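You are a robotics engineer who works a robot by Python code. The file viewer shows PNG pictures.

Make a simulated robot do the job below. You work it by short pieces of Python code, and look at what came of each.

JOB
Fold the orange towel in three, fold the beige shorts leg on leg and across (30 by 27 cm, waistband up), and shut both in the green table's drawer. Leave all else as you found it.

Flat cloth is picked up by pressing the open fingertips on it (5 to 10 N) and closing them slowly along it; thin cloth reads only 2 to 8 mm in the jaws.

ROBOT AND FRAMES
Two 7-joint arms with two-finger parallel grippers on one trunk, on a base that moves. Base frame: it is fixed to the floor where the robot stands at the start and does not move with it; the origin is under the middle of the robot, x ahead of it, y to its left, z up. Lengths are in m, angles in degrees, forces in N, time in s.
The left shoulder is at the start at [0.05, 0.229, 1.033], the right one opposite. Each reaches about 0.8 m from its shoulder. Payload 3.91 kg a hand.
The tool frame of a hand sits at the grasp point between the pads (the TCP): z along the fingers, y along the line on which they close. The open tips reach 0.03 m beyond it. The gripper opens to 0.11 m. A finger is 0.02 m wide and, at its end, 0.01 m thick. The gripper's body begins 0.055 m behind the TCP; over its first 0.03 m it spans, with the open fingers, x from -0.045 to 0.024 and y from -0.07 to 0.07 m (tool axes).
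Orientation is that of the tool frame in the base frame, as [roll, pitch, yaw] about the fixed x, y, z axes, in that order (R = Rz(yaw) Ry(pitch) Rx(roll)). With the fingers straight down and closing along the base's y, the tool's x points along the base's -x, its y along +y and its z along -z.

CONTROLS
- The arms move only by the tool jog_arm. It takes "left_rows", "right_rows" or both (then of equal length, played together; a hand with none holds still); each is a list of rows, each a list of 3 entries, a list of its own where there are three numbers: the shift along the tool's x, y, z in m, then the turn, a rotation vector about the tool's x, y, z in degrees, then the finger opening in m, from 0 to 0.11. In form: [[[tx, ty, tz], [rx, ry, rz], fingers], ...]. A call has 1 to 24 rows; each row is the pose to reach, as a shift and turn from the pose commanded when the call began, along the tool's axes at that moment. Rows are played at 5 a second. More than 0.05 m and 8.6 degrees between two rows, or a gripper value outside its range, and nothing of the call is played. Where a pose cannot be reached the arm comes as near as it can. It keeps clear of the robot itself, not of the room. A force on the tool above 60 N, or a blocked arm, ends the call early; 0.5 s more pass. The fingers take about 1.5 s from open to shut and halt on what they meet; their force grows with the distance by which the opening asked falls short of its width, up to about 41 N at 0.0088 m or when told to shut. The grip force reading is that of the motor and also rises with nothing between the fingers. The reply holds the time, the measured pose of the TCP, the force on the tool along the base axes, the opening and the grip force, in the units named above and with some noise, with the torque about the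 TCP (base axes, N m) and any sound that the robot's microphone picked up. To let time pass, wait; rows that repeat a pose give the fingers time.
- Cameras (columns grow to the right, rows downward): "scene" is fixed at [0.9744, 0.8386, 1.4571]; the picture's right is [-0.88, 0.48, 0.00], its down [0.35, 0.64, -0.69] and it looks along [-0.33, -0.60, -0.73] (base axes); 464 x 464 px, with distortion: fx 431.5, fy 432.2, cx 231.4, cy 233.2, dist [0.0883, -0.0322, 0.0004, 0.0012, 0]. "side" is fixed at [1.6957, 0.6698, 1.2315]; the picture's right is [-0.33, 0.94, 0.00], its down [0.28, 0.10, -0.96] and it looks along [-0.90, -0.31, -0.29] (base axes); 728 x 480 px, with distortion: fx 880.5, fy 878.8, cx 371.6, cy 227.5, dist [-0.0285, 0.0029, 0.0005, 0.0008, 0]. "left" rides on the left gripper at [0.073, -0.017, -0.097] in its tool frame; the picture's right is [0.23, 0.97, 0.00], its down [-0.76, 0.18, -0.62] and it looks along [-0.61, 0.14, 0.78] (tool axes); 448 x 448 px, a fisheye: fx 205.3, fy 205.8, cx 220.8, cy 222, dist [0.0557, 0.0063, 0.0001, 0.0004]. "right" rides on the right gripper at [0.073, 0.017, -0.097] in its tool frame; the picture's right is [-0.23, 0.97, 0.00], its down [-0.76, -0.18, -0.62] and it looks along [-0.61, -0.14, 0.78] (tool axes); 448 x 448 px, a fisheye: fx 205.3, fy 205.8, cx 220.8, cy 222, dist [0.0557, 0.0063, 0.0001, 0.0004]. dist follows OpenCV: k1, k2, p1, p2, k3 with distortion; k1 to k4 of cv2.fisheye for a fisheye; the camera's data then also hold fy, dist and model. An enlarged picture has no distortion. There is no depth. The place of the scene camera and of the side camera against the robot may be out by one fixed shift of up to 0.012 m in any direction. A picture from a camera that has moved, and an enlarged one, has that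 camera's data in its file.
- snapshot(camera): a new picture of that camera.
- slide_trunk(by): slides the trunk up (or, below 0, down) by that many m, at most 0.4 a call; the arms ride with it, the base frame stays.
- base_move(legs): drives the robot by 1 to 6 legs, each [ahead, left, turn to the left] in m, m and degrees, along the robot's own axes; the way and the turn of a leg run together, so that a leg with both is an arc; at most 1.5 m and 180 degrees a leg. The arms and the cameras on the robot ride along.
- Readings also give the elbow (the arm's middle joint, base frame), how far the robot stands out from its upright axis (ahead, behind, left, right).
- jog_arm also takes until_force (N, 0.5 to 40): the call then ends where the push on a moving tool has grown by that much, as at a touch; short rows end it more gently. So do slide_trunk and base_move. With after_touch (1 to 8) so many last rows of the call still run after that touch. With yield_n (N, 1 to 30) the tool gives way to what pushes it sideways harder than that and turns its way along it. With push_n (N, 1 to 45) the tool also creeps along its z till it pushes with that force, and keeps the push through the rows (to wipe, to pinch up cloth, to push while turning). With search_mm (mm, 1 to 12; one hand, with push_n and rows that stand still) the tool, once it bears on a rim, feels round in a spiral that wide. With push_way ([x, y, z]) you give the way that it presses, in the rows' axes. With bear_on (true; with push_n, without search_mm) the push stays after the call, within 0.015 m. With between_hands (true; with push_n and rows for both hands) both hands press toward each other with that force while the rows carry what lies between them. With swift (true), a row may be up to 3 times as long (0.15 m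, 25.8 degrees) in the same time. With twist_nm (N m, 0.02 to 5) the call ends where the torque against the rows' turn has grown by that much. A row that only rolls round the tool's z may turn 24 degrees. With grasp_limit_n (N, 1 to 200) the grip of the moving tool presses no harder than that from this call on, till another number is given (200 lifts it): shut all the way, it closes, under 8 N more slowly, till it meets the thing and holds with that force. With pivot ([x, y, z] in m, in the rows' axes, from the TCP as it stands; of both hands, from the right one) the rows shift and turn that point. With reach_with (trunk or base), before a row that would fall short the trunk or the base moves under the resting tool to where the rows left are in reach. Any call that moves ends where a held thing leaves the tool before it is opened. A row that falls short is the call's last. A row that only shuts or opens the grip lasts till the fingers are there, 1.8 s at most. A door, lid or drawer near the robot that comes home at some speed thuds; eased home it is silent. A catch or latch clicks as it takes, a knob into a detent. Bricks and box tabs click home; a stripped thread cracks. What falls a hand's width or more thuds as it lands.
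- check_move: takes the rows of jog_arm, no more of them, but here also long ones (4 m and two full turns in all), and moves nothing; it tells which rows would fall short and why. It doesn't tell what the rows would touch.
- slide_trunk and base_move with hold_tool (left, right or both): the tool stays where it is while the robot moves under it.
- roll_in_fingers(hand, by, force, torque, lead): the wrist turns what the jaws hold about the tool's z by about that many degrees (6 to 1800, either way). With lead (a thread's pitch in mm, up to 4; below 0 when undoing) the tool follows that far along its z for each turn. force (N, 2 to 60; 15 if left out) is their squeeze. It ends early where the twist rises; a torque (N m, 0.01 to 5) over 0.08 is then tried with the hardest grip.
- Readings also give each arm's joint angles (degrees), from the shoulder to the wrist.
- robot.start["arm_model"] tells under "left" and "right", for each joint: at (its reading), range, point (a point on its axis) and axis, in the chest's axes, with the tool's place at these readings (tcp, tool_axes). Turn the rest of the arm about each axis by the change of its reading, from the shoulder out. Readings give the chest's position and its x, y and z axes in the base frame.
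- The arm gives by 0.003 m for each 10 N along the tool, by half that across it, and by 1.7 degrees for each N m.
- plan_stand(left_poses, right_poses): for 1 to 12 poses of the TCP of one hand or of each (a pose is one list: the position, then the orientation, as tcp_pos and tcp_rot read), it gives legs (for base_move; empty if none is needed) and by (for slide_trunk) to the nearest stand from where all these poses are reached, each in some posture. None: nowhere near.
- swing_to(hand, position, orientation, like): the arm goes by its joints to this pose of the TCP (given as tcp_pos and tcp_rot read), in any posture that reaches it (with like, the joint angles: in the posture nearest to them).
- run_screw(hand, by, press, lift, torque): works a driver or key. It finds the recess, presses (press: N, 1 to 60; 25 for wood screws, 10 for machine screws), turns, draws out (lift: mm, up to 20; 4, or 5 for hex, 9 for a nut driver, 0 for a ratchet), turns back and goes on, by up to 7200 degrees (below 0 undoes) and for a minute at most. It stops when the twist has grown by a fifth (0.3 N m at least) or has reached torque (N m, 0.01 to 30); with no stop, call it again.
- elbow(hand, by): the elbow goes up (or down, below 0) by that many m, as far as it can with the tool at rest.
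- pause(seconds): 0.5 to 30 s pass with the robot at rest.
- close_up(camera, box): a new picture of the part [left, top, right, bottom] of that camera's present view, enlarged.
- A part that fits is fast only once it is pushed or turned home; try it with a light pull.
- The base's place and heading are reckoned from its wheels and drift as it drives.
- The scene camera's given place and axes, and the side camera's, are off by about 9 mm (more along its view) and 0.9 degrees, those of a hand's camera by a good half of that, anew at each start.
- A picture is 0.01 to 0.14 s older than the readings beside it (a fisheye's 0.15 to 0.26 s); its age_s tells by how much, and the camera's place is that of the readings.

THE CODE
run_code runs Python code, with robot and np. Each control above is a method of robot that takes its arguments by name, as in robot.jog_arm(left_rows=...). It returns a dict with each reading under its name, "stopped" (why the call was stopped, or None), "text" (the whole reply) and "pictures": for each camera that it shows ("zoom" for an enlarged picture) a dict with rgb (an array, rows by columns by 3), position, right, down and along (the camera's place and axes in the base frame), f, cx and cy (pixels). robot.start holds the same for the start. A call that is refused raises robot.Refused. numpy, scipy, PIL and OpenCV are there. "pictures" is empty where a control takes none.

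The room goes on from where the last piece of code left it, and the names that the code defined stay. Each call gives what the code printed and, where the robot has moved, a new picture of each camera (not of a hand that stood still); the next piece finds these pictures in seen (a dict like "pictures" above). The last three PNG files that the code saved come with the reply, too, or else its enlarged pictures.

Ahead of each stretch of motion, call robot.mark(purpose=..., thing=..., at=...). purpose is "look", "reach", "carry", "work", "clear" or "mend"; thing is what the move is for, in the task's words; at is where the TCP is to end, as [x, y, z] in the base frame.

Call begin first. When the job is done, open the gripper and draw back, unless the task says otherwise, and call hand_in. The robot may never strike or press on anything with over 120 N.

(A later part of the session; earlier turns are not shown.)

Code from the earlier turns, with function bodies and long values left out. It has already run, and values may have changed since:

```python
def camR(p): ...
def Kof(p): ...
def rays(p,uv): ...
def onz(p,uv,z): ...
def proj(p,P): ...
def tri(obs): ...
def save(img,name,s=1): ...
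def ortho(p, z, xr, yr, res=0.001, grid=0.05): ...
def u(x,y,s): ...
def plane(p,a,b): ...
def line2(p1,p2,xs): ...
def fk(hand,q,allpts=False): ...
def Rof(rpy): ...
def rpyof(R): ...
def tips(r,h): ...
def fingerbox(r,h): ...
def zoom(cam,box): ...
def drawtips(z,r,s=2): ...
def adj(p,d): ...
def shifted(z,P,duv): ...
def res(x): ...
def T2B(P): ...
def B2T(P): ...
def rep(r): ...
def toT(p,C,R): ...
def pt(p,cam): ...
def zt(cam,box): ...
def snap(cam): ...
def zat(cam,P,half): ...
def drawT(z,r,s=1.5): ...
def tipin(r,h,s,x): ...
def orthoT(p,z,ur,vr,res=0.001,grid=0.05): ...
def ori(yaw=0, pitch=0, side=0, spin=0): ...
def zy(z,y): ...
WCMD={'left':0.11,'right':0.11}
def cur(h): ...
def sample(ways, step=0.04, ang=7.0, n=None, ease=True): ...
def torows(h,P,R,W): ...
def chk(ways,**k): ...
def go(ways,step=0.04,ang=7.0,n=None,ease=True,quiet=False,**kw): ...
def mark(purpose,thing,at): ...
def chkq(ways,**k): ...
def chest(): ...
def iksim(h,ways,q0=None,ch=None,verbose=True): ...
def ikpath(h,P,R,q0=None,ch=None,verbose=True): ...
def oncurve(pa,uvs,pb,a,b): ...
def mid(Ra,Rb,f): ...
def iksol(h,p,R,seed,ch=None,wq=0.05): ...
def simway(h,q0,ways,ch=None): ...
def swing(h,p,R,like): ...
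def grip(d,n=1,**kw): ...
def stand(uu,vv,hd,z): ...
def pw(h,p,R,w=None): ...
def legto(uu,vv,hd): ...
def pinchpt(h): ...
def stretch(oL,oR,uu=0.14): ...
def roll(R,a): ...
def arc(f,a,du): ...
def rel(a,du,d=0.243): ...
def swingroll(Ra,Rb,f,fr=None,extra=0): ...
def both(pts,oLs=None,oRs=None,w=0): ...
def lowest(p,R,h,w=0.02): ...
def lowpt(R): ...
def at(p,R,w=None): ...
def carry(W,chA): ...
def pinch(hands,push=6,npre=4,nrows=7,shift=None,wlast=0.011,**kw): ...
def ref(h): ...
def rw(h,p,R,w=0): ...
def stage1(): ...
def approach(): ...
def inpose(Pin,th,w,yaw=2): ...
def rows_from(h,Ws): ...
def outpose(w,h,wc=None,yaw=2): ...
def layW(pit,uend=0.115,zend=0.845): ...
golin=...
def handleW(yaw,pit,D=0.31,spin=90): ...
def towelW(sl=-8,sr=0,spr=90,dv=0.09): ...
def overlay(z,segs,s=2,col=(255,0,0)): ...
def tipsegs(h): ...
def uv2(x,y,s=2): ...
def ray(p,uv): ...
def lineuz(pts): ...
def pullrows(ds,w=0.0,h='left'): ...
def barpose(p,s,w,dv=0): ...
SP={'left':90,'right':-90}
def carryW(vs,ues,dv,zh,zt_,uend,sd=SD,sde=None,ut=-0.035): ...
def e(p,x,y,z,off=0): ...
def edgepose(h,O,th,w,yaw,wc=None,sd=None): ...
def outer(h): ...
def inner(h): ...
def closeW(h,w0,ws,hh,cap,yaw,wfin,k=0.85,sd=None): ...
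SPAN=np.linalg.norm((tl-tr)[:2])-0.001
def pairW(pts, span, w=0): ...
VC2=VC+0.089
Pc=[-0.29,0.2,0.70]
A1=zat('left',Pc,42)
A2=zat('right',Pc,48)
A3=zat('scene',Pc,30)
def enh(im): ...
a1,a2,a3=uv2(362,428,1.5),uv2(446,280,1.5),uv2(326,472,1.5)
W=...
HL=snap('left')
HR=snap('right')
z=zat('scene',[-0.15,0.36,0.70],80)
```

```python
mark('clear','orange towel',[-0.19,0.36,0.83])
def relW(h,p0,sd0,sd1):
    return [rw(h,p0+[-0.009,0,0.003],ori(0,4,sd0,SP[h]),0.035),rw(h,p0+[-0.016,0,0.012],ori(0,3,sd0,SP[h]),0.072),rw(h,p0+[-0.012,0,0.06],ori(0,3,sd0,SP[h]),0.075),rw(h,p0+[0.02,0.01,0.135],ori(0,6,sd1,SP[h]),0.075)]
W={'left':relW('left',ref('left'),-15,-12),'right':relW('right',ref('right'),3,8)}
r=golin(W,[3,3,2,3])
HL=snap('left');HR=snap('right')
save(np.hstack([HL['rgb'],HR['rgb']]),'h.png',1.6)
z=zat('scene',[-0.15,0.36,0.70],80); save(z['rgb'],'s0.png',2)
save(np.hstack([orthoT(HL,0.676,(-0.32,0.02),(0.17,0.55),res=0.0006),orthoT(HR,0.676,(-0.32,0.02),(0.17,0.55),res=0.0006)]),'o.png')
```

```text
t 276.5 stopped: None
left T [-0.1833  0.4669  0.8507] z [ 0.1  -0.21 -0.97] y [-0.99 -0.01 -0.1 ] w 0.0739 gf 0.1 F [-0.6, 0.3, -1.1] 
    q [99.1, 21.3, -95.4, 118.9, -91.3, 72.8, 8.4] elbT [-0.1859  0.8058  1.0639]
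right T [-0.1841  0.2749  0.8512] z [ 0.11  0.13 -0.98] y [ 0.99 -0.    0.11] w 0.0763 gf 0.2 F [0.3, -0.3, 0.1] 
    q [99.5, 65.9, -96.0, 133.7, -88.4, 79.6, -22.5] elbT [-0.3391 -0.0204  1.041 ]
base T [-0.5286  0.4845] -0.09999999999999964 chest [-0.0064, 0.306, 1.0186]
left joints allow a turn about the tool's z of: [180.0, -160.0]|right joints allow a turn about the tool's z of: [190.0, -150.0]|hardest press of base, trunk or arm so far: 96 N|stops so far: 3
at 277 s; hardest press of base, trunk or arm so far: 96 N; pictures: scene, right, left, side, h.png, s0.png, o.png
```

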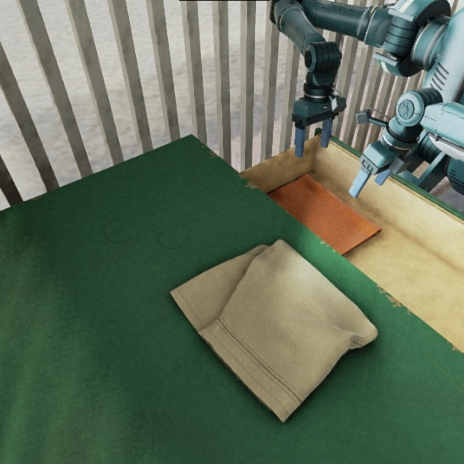

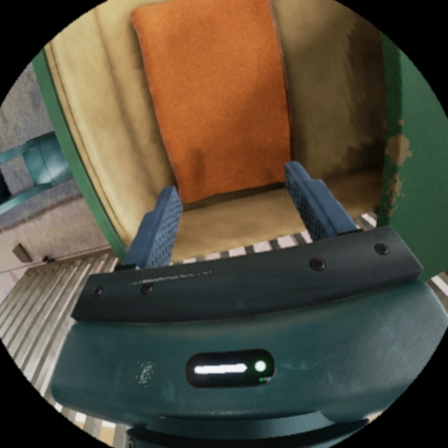

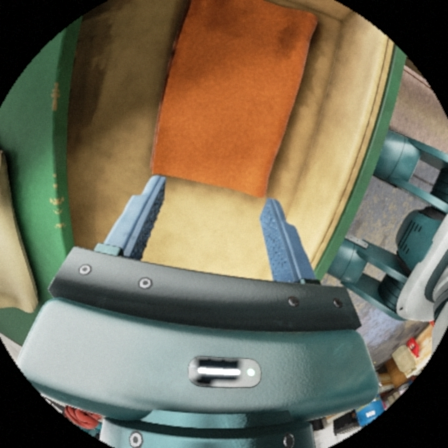

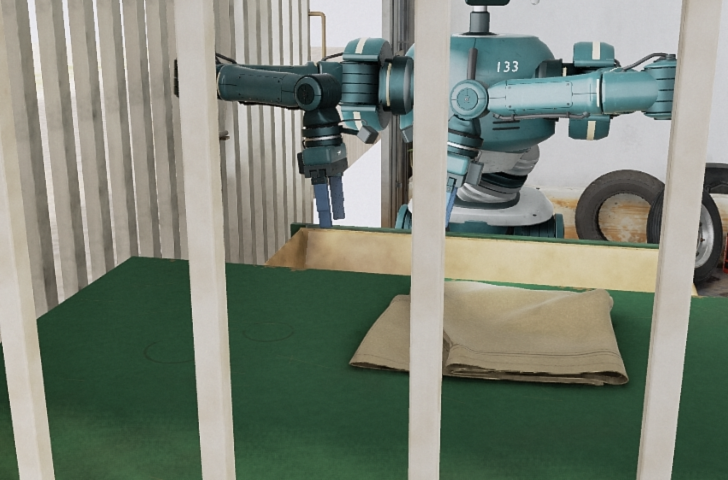

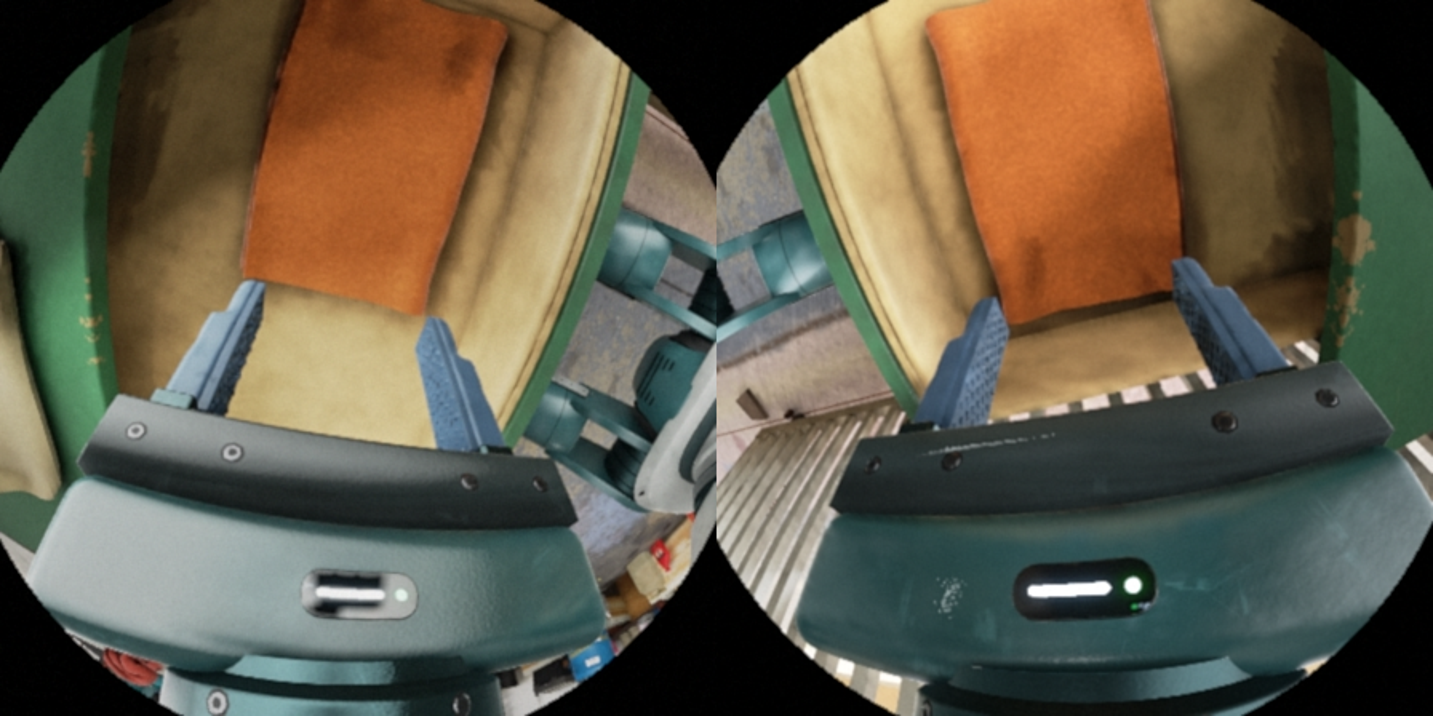

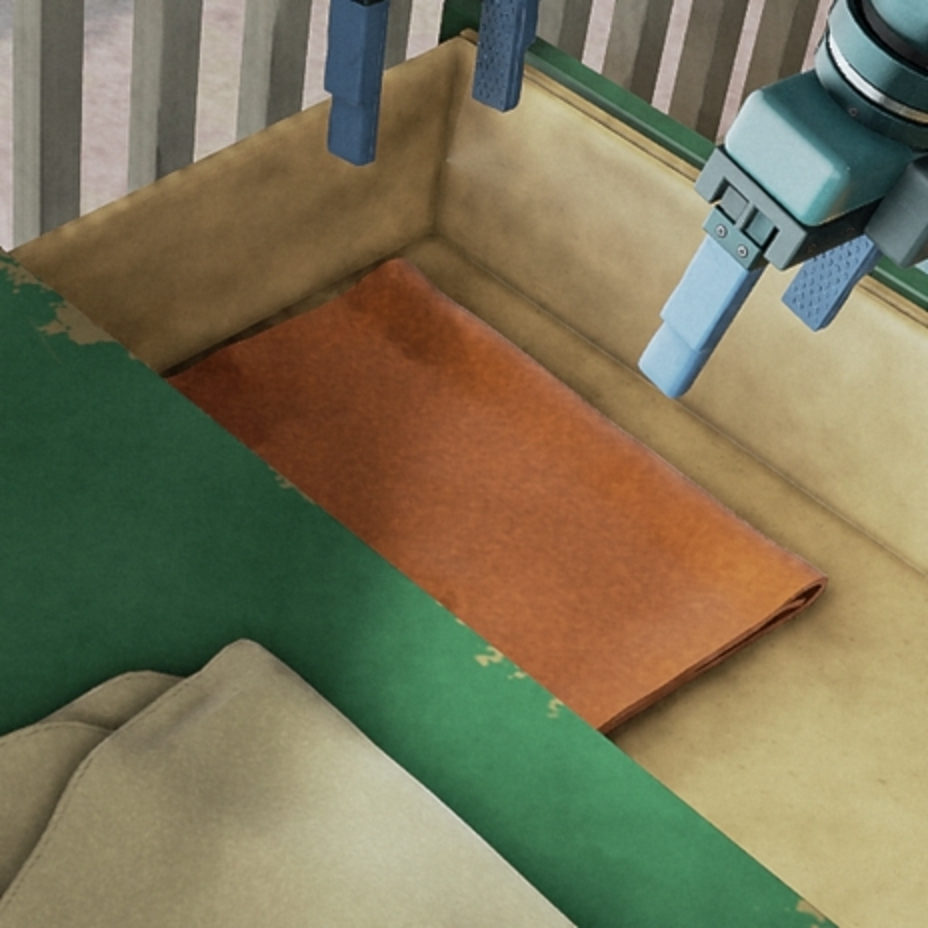

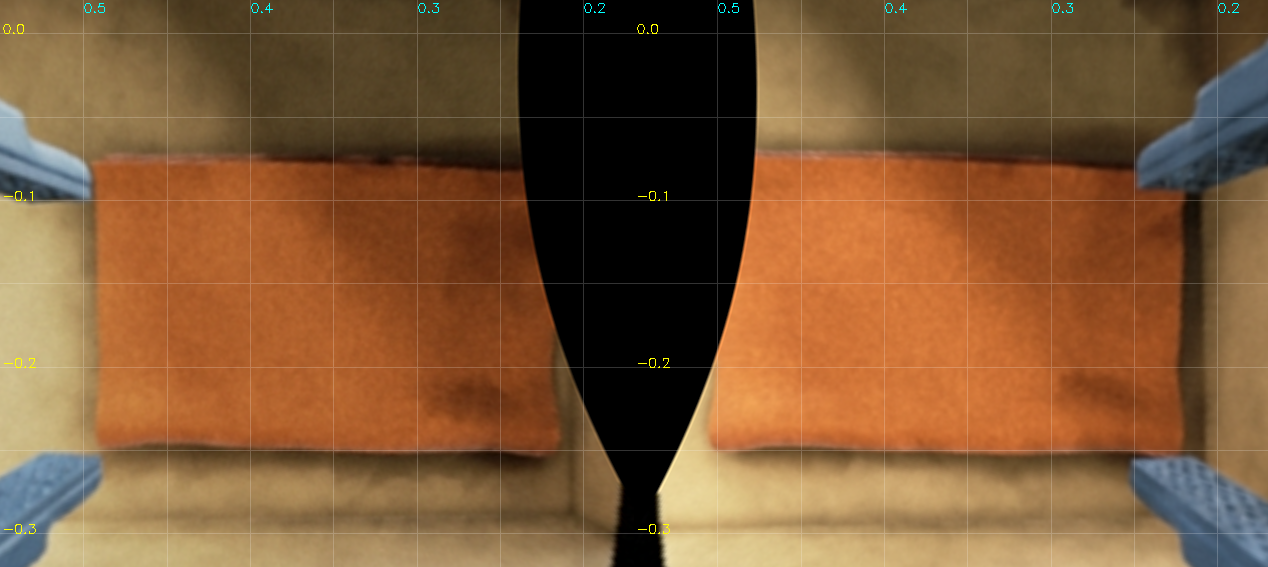

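```python
mark('reach','beige shorts',[0.095,0.59,0.84])
W={'left':[rw('left',[-0.06,0.60,0.865],ori(0,8,-11,90),0.07),rw('left',[0.085,0.683,0.872],ori(0,8,-10,90),0.07)],
   'right':[rw('right',[-0.06,0.41,0.865],ori(0,8,9,-90),0.07),rw('right',[0.085,0.498,0.872],ori(0,8,10,-90),0.07)]}
print(chkq(W))
r=go(W)
HL=snap('left');HR=snap('right')
save(np.hstack([HL['rgb'],HR['rgb']]),'h.png',1.6)
save(np.hstack([orthoT(HL,0.818,(-0.03,0.36),(0.40,0.78),res=0.0006),orthoT(HR,0.818,(-0.03,0.36),(0.40,0.78),res=0.0006)]),'o.png')
z=zat('scene',[0.11,0.6,0.83],85); save(overlay(z,tipsegs('left')+tipsegs('right'),2),'s0.png')
```

```text
(11, 'every row is in reach')
t 279.2 stopped: None
left T [0.0811 0.6874 0.9019] z [ 0.14 -0.17 -0.98] y [-0.99  0.   -0.14] w 0.071 gf 0.1 F [-1.2, 0.3, -0.6] 
    q [98.4, 32.5, -91.9, 64.1, -80.5, 83.4, -59.0] elbT [-0.2086  0.8622  1.057 ]
right T [0.0799 0.4939 0.9008] z [ 0.13  0.18 -0.97] y [ 0.99 -0.    0.13] w 0.0701 gf 0.1 F [0.0, 0.0, 0.2] 
    q [97.4, 1.6, -90.3, 45.9, -82.4, 82.3, -46.5] elbT [-0.1734  0.2658  1.0579]
base T [-0.5286  0.4845] -0.09999999999999964 chest [-0.0064, 0.306, 1.0178]
left joints allow a turn about the tool's z of: [110.0, -230.0]|right joints allow a turn about the tool's z of: [220.0, -120.0]|hardest press of base, trunk or arm so far: 96 N|stops so far: 3
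at 279 s; hardest press of base, trunk or arm so far: 96 N; pictures: scene, right, left, side, h.png, o.png, s0.png
```

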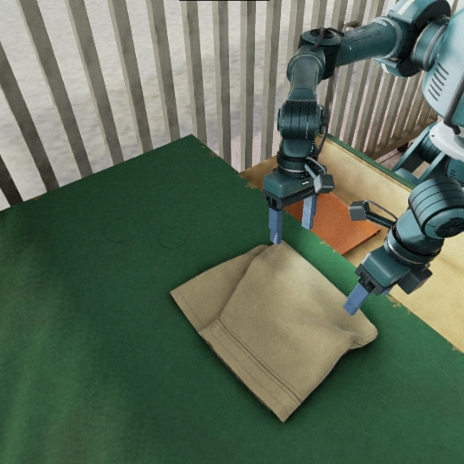

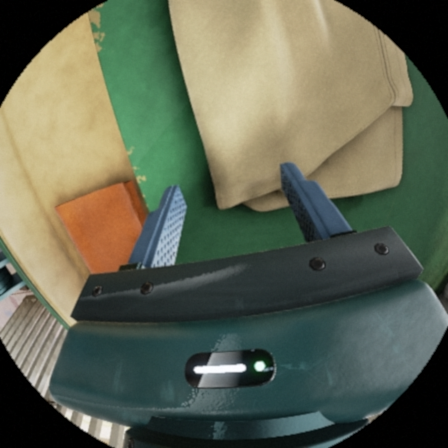

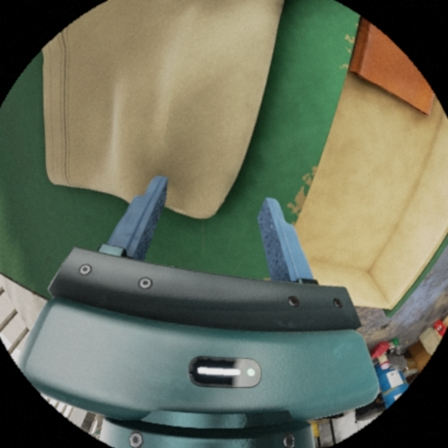

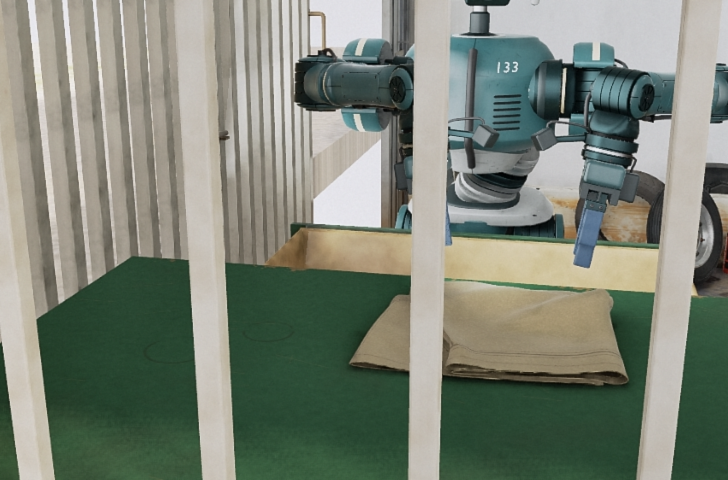

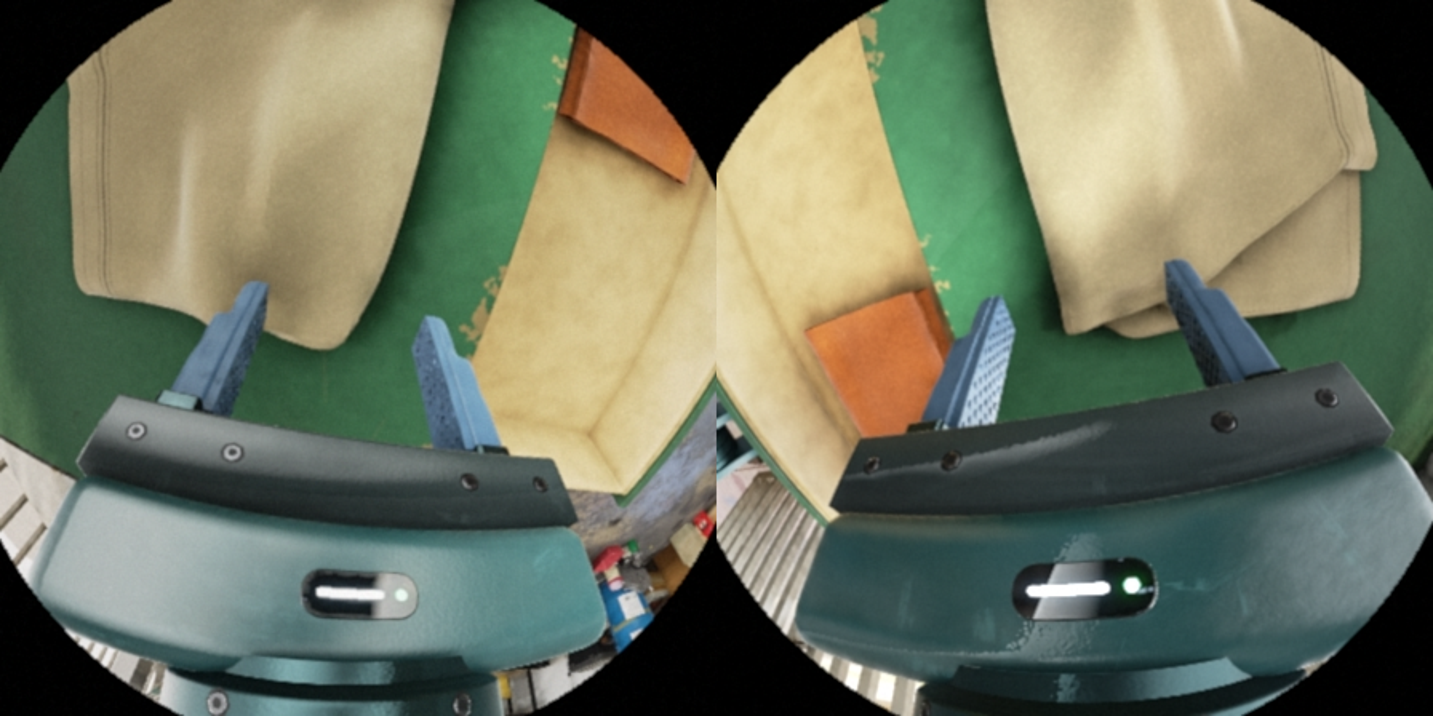

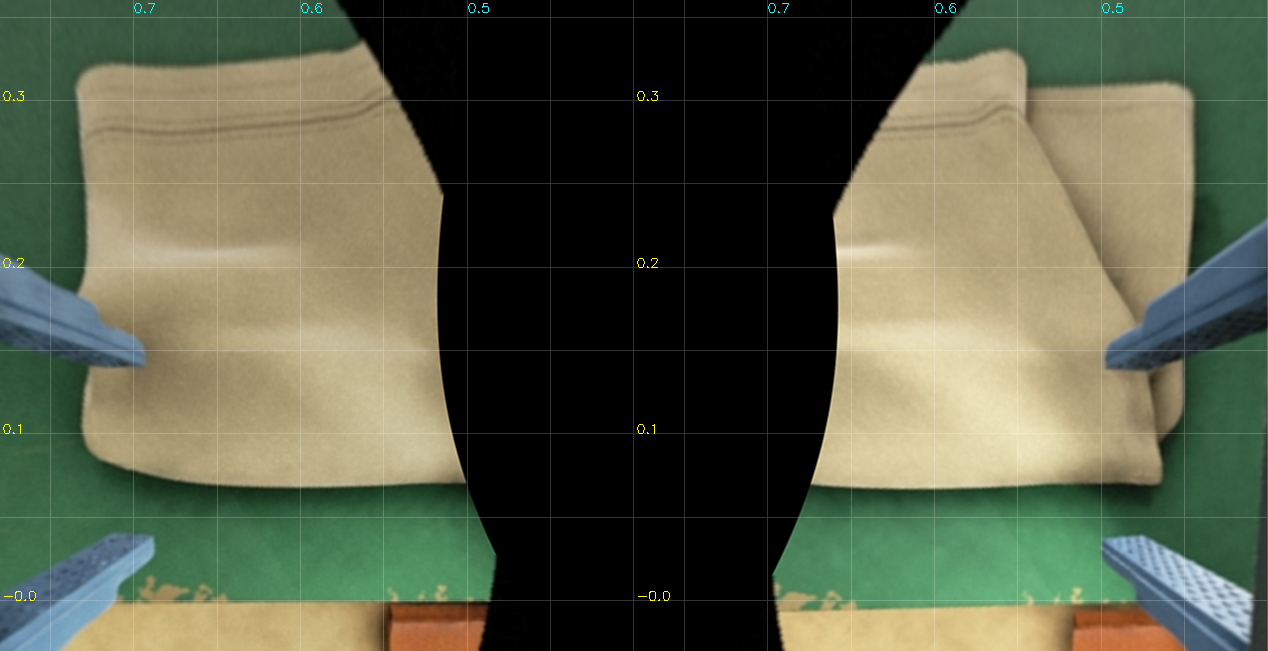

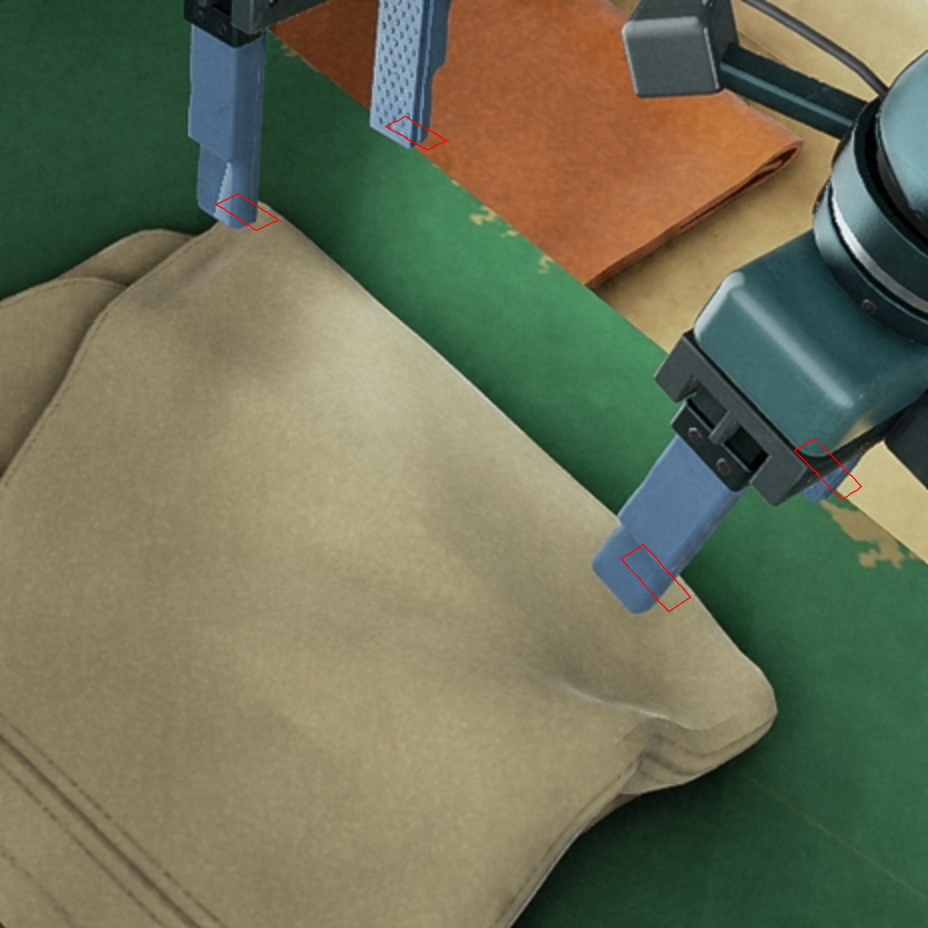

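```python
W={'left':[edgepose('left',[0.073-0.018,0.683,0.809],7.9,0.066,-0.5)],'right':[edgepose('right',[0.070-0.018,0.505,0.808],7.9,0.066,-0.5)]}
print(chkq(W))
r=go(W,n=6,quiet=True)
print(r['left_force'],r['right_force'])
r=robot.jog_arm(left_rows=[[[0,0,0],[0,0,0],0.066]]*5,right_rows=[[[0,0,0],[0,0,0],0.066]]*5,push_n=8); rep(r)
for h in ('left','right'): print(h,outer(h),inner(h),r[h+'_moment'])
save(np.hstack([snap('left')['rgb'],snap('right')['rgb']]),'h.png',1.6)
z=zat('scene',[0.13,0.6,0.82],85); save(z['rgb'],'s0.png',2)
```

```text
(3, 'every row is in reach')
[-0.9, 0.1, 0.0] [0.6, -0.3, 2.4]
t 282.0 stopped: None
left T [0.0951 0.6866 0.8396] z [ 0.13 -0.17 -0.98] y [-0.99  0.01 -0.13] w 0.0679 gf 0.0 F [-2.0, 1.8, 7.5] 
    q [92.2, 29.9, -93.1, 59.2, -82.5, 78.2, -61.9] elbT [-0.1995  0.8487  1.028 ]
right T [0.0916 0.5    0.8382] z [ 0.14  0.17 -0.98] y [ 0.99 -0.01  0.14] w 0.0672 gf 0.5 F [-0.4, -0.7, 5.0] 
    q [91.4, -2.0, -92.6, 39.8, -85.0, 77.0, -49.0] elbT [-0.1721  0.2848  1.025 ]
base T [-0.5286  0.4845] -0.09999999999999964 chest [-0.0074, 0.3056, 1.0178]
left joints allow a turn about the tool's z of: [110.0, -230.0]|right joints allow a turn about the tool's z of: [220.0, -120.0]|hardest press of base, trunk or arm so far: 96 N|stops so far: 3
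left [0.0553 0.6818 0.8045] [0.1326 0.6814 0.8147] [-0.01, 0.13, -0.04]
right [0.0526 0.5054 0.8029] [0.129  0.5048 0.8136] [-0.03, 0.07, 0.0]
at 282 s; hardest press of base, trunk or arm so far: 96 N; pictures: scene, right, left, side, h.png, s0.png
```

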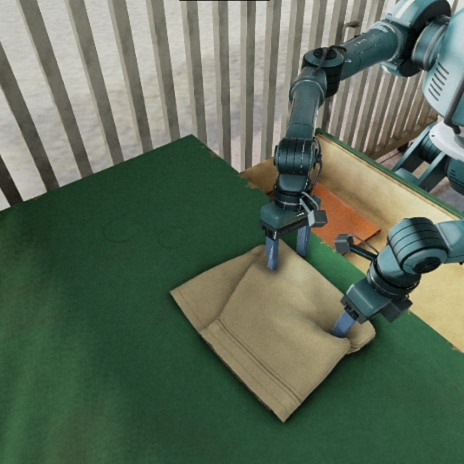

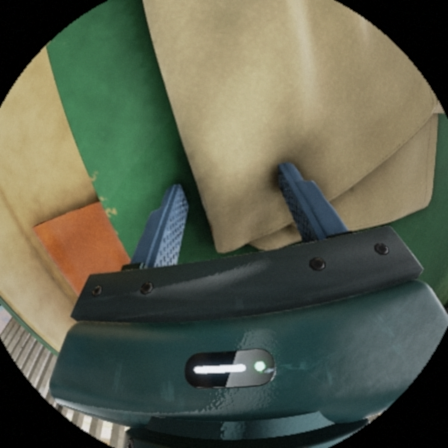

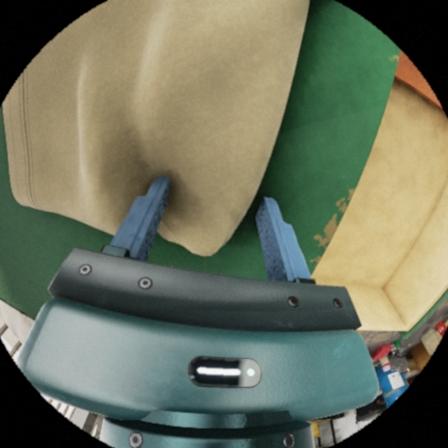

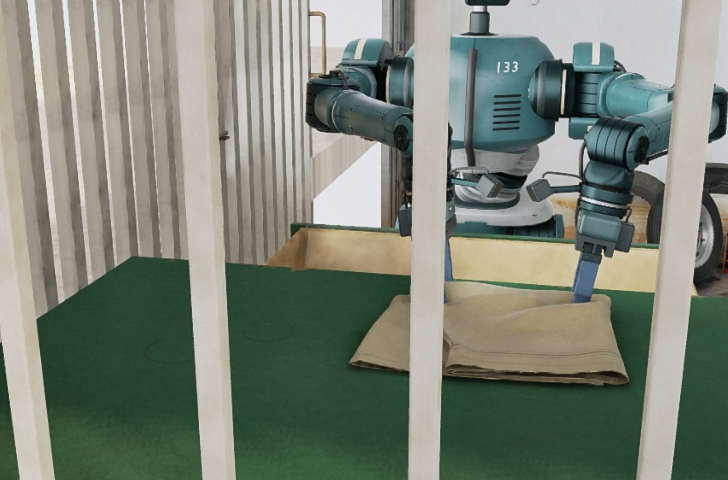

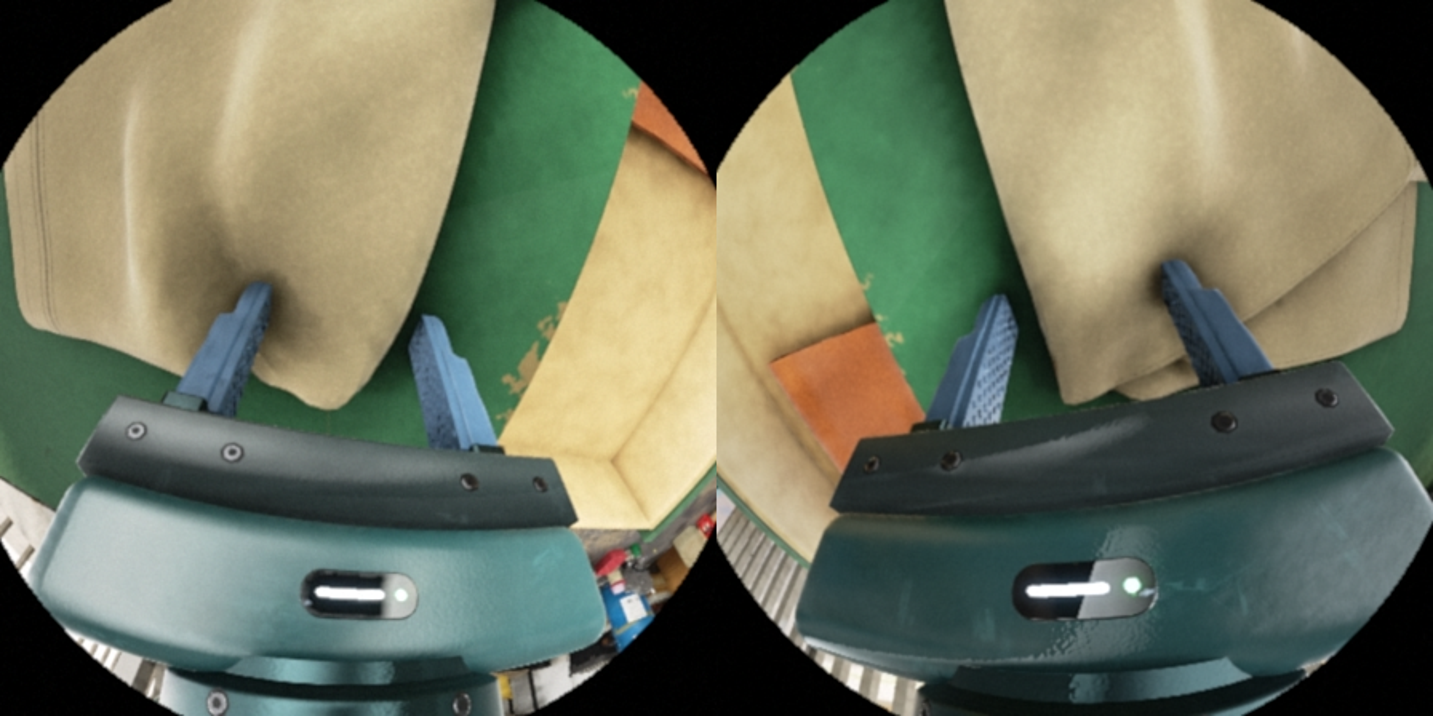

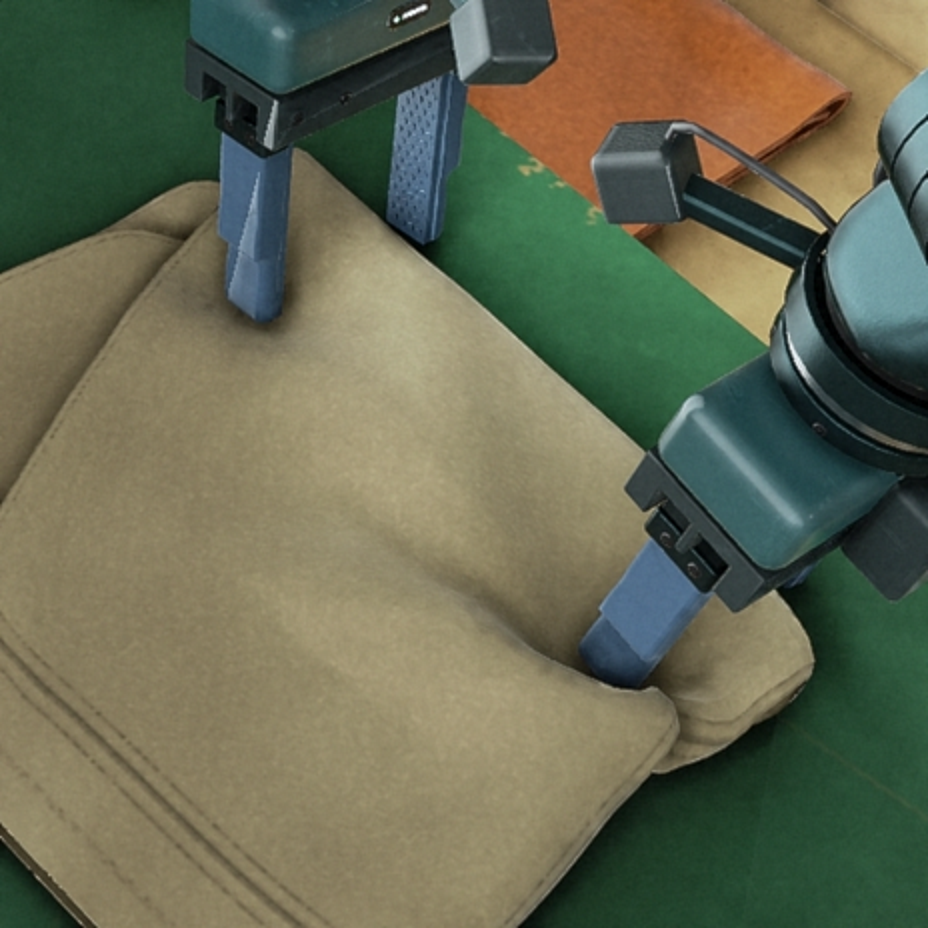

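```python
ws=[0.061,0.056,0.051,0.046,0.041,0.036,0.031,0.026,0.021]
mark('work','beige shorts',[0.11,0.594,0.84])
kw={}
for h,hh,dz in (('left',0.0100,0.0),('right',0.0103,-0.0007)):
    Ws=closeW(h,0.067,ws,hh,0.34,-0.5,0.016)
    Ws=[(p_+np.array([0,0,dz]),R_,w_) for p_,R_,w_ in Ws]
    kw[h+'_rows']=rows_from(h,Ws)
print(robot.check_move(**kw)['text'])
r=robot.jog_arm(**kw); rep(r); WCMD.update(left=0.0,right=0.0)
for h in ('left','right'): print(h,outer(h),inner(h),r[h+'_moment'])
save(np.hstack([snap('left')['rgb'],snap('right')['rgb']]),'h.png',1.6)
z=zat('scene',[0.16,0.6,0.82],100); save(z['rgb'],'s0.png',2)
```

```text
every row is in reach
t 284.7 stopped: None
left T [0.1048 0.6841 0.8406] z [ 0.35 -0.19 -0.92] y [-0.93  0.01 -0.36] w 0.0079 gf 40.3 F [-2.3, -2.3, 8.6] 
    q [91.5, 36.1, -93.4, 71.5, -91.3, 64.9, -56.1] elbT [-0.2149  0.878   1.0241]
right T [0.1031 0.5017 0.8411] z [ 0.35  0.18 -0.92] y [ 0.94 -0.01  0.35] w 0.0077 gf 36.8 F [0.7, 2.4, 12.4] 
    q [92.5, 4.0, -96.0, 54.2, -93.8, 65.7, -39.4] elbT [-0.1702  0.2523  1.03  ]
base T [-0.5285  0.4845] -0.09999999999999964 chest [-0.0079, 0.3057, 1.0179]
left joints allow a turn about the tool's z of: [110.0, -220.0]|right joints allow a turn about the tool's z of: [210.0, -130.0]|hardest press of base, trunk or arm so far: 96 N|stops so far: 3
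left [0.1023 0.6787 0.8081] [0.119  0.6785 0.8145] [-0.13, -0.32, 0.0]
right [0.1005 0.5073 0.8086] [0.1171 0.5071 0.8148] [0.18, -0.06, 0.01]
at 285 s; hardest press of base, trunk or arm so far: 96 N; pictures: scene, right, left, side, h.png, s0.png
```

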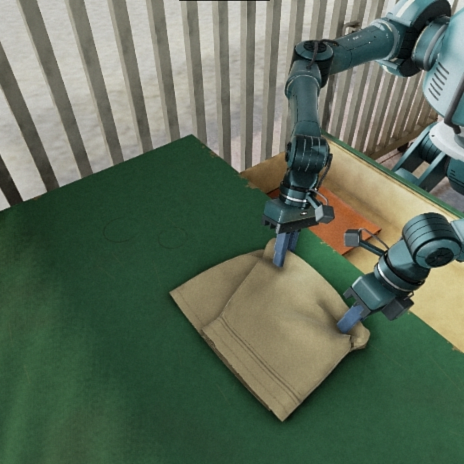

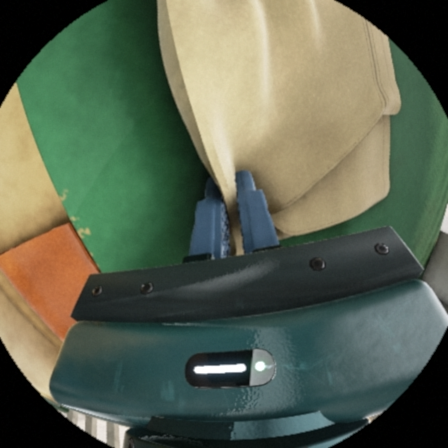

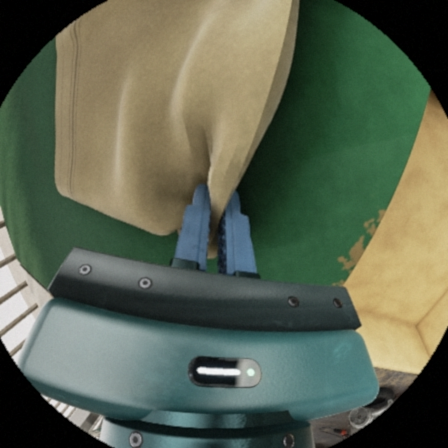

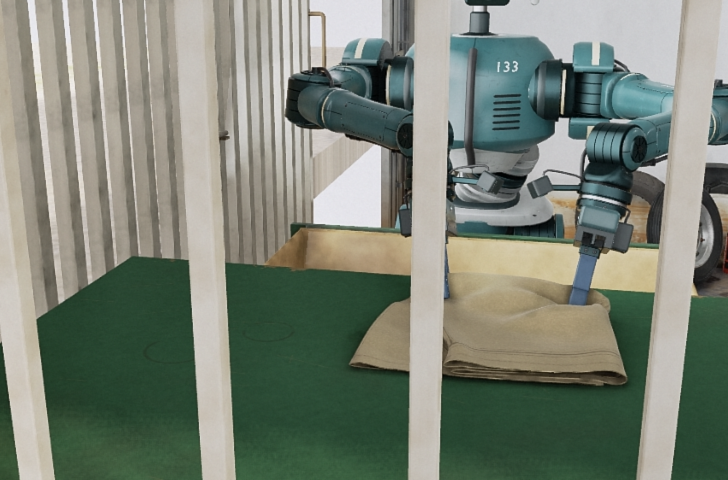

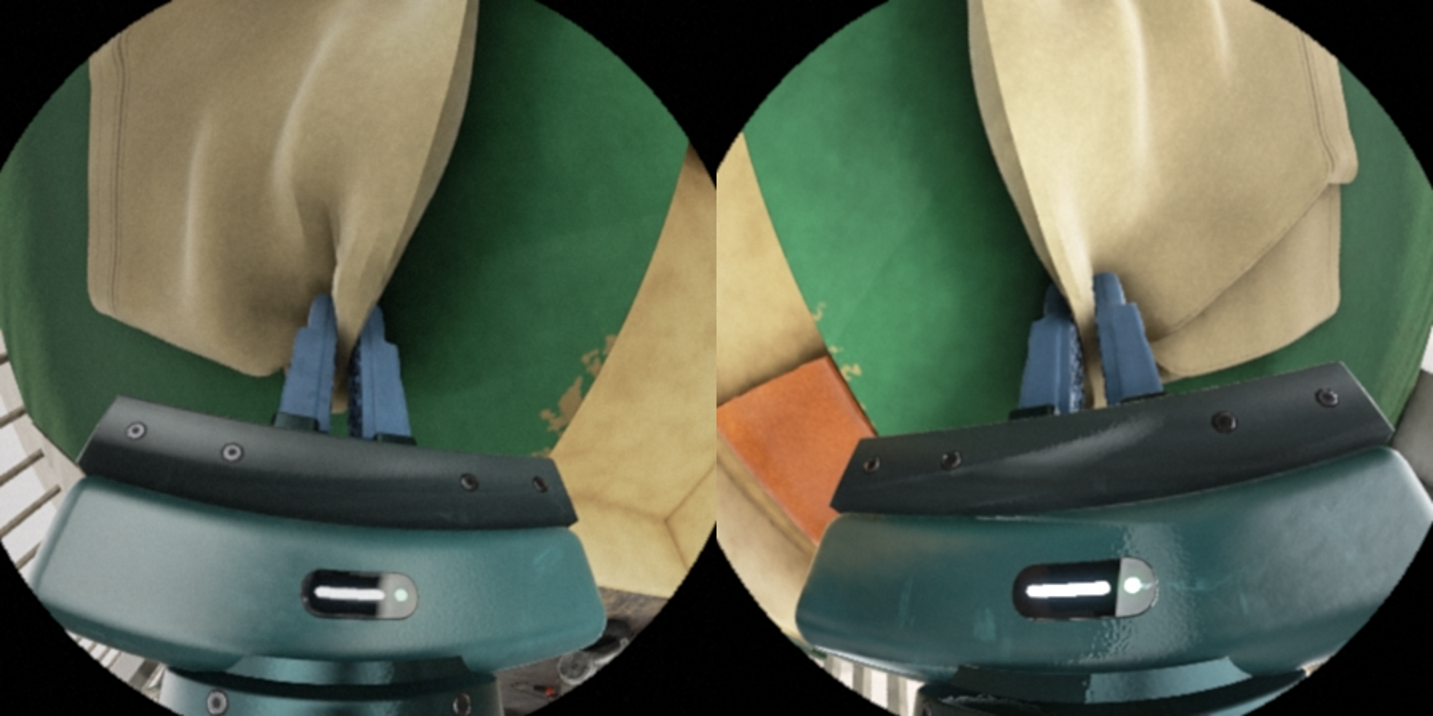

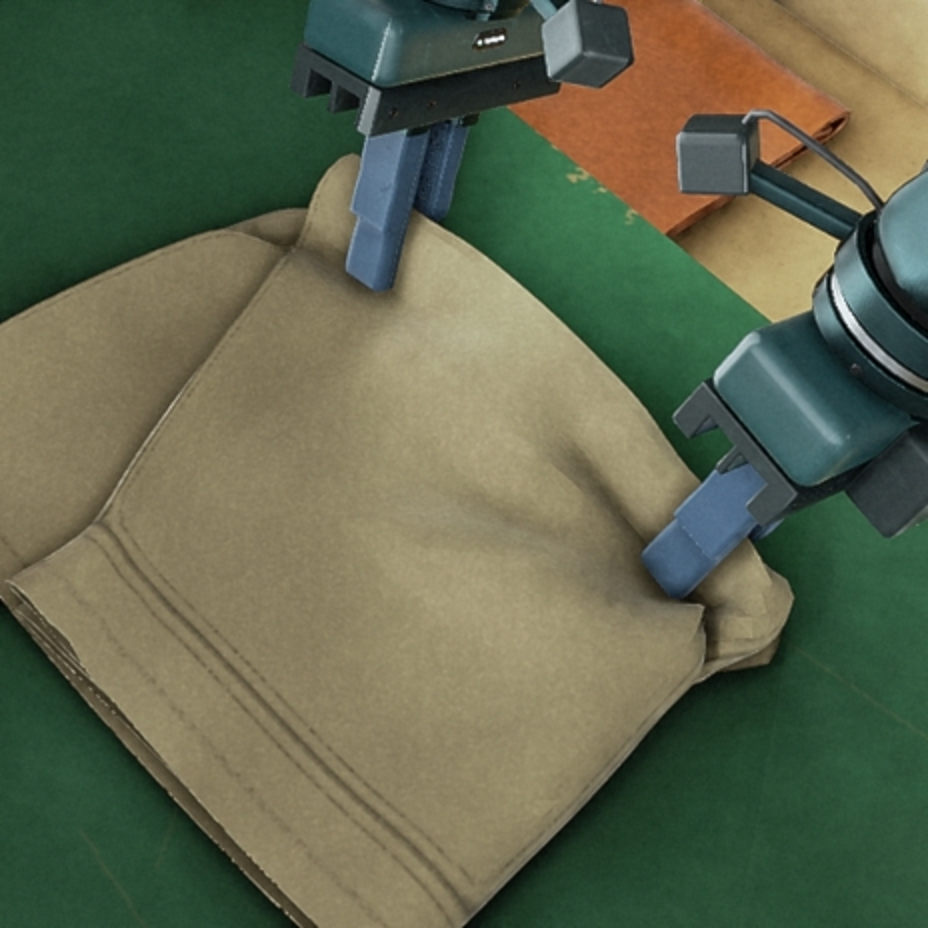

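```python
tl,tr=ref('left'),ref('right'); print(tl,tr); SPAN=np.linalg.norm((tl-tr)[:2])-0.001; VC=(tl[1]+tr[1])/2
W=pairW([(0.115,VC,0.87,0,20,-10,10),(0.125,VC,0.97,0,18,-10,10),(0.10,VC+0.01,1.04,0,15,-10,10),(0.02,VC+0.055,1.05,0,10,-10,10),(-0.045,VC+0.09,1.01,0,6,-10,10),(-0.05,VC+0.09,0.97,0,5,-10,10)],SPAN)
print(chkq(W))
mark('carry','beige shorts',[-0.22,0.683,0.72])
r=go(W,step=0.028)
HL=snap('left');HR=snap('right')
save(np.hstack([HL['rgb'],HR['rgb']]),'h.png',1.6)
z=zat('scene',[-0.05,0.68,0.86],100); save(z['rgb'],'s0.png',2)
z=zat('side',[-0.05,0.68,0.86],110); save(z['rgb'],'d0.png',1.3)
```

```text
[0.1153 0.6786 0.8131] [0.1135 0.5071 0.8135]
(13, 'right hand would fall short: row 6, 7 (row 6: joint 4 at its end (1 is at the shoulder); short by 0.022 m and 1.0 degrees; another posture of the arm reaches the last pose; with reach_with the robot looks for a place from which the rows are in reach)')
t 286.7 stopped: None
left T [0.1099 0.6879 1.0402] z [ 0.27 -0.17 -0.95] y [-0.96 -0.   -0.27] w 0.0067 gf 35.0 F [-0.9, -0.4, -2.1] 
    q [109.5, 24.4, -86.9, 47.9, -81.9, 91.7, -65.5] elbT [-0.205   0.8223  1.1159]
right T [0.1094 0.5049 1.0272] z [ 0.27  0.16 -0.95] y [0.96 0.01 0.28] w 0.0074 gf 35.0 F [0.3, 0.1, -0.5] 
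    q [109.2, -15.7, -87.0, 11.4, -83.1, 89.0, -63.4] elbT [-0.204   0.3574  1.1149]
base T [-0.5286  0.4845] -0.09999999999999964 chest [-0.0059, 0.3058, 1.0178]
right hand out of reach, approached as far as the arm can: row 8 (row 8: the arm is stretched; short by 0.011 m and 0.0 degrees)|left joints allow a turn about the tool's z of: [100.0, -240.0]|right joints allow a turn about the tool's z of: [240.0, -110.0]|hardest press of base, trunk or arm so far: 96 N|stops so far: 3
at 289 s; hardest press of base, trunk or arm so far: 96 N; pictures: scene, right, left, side, h.png, s0.png, d0.png
```

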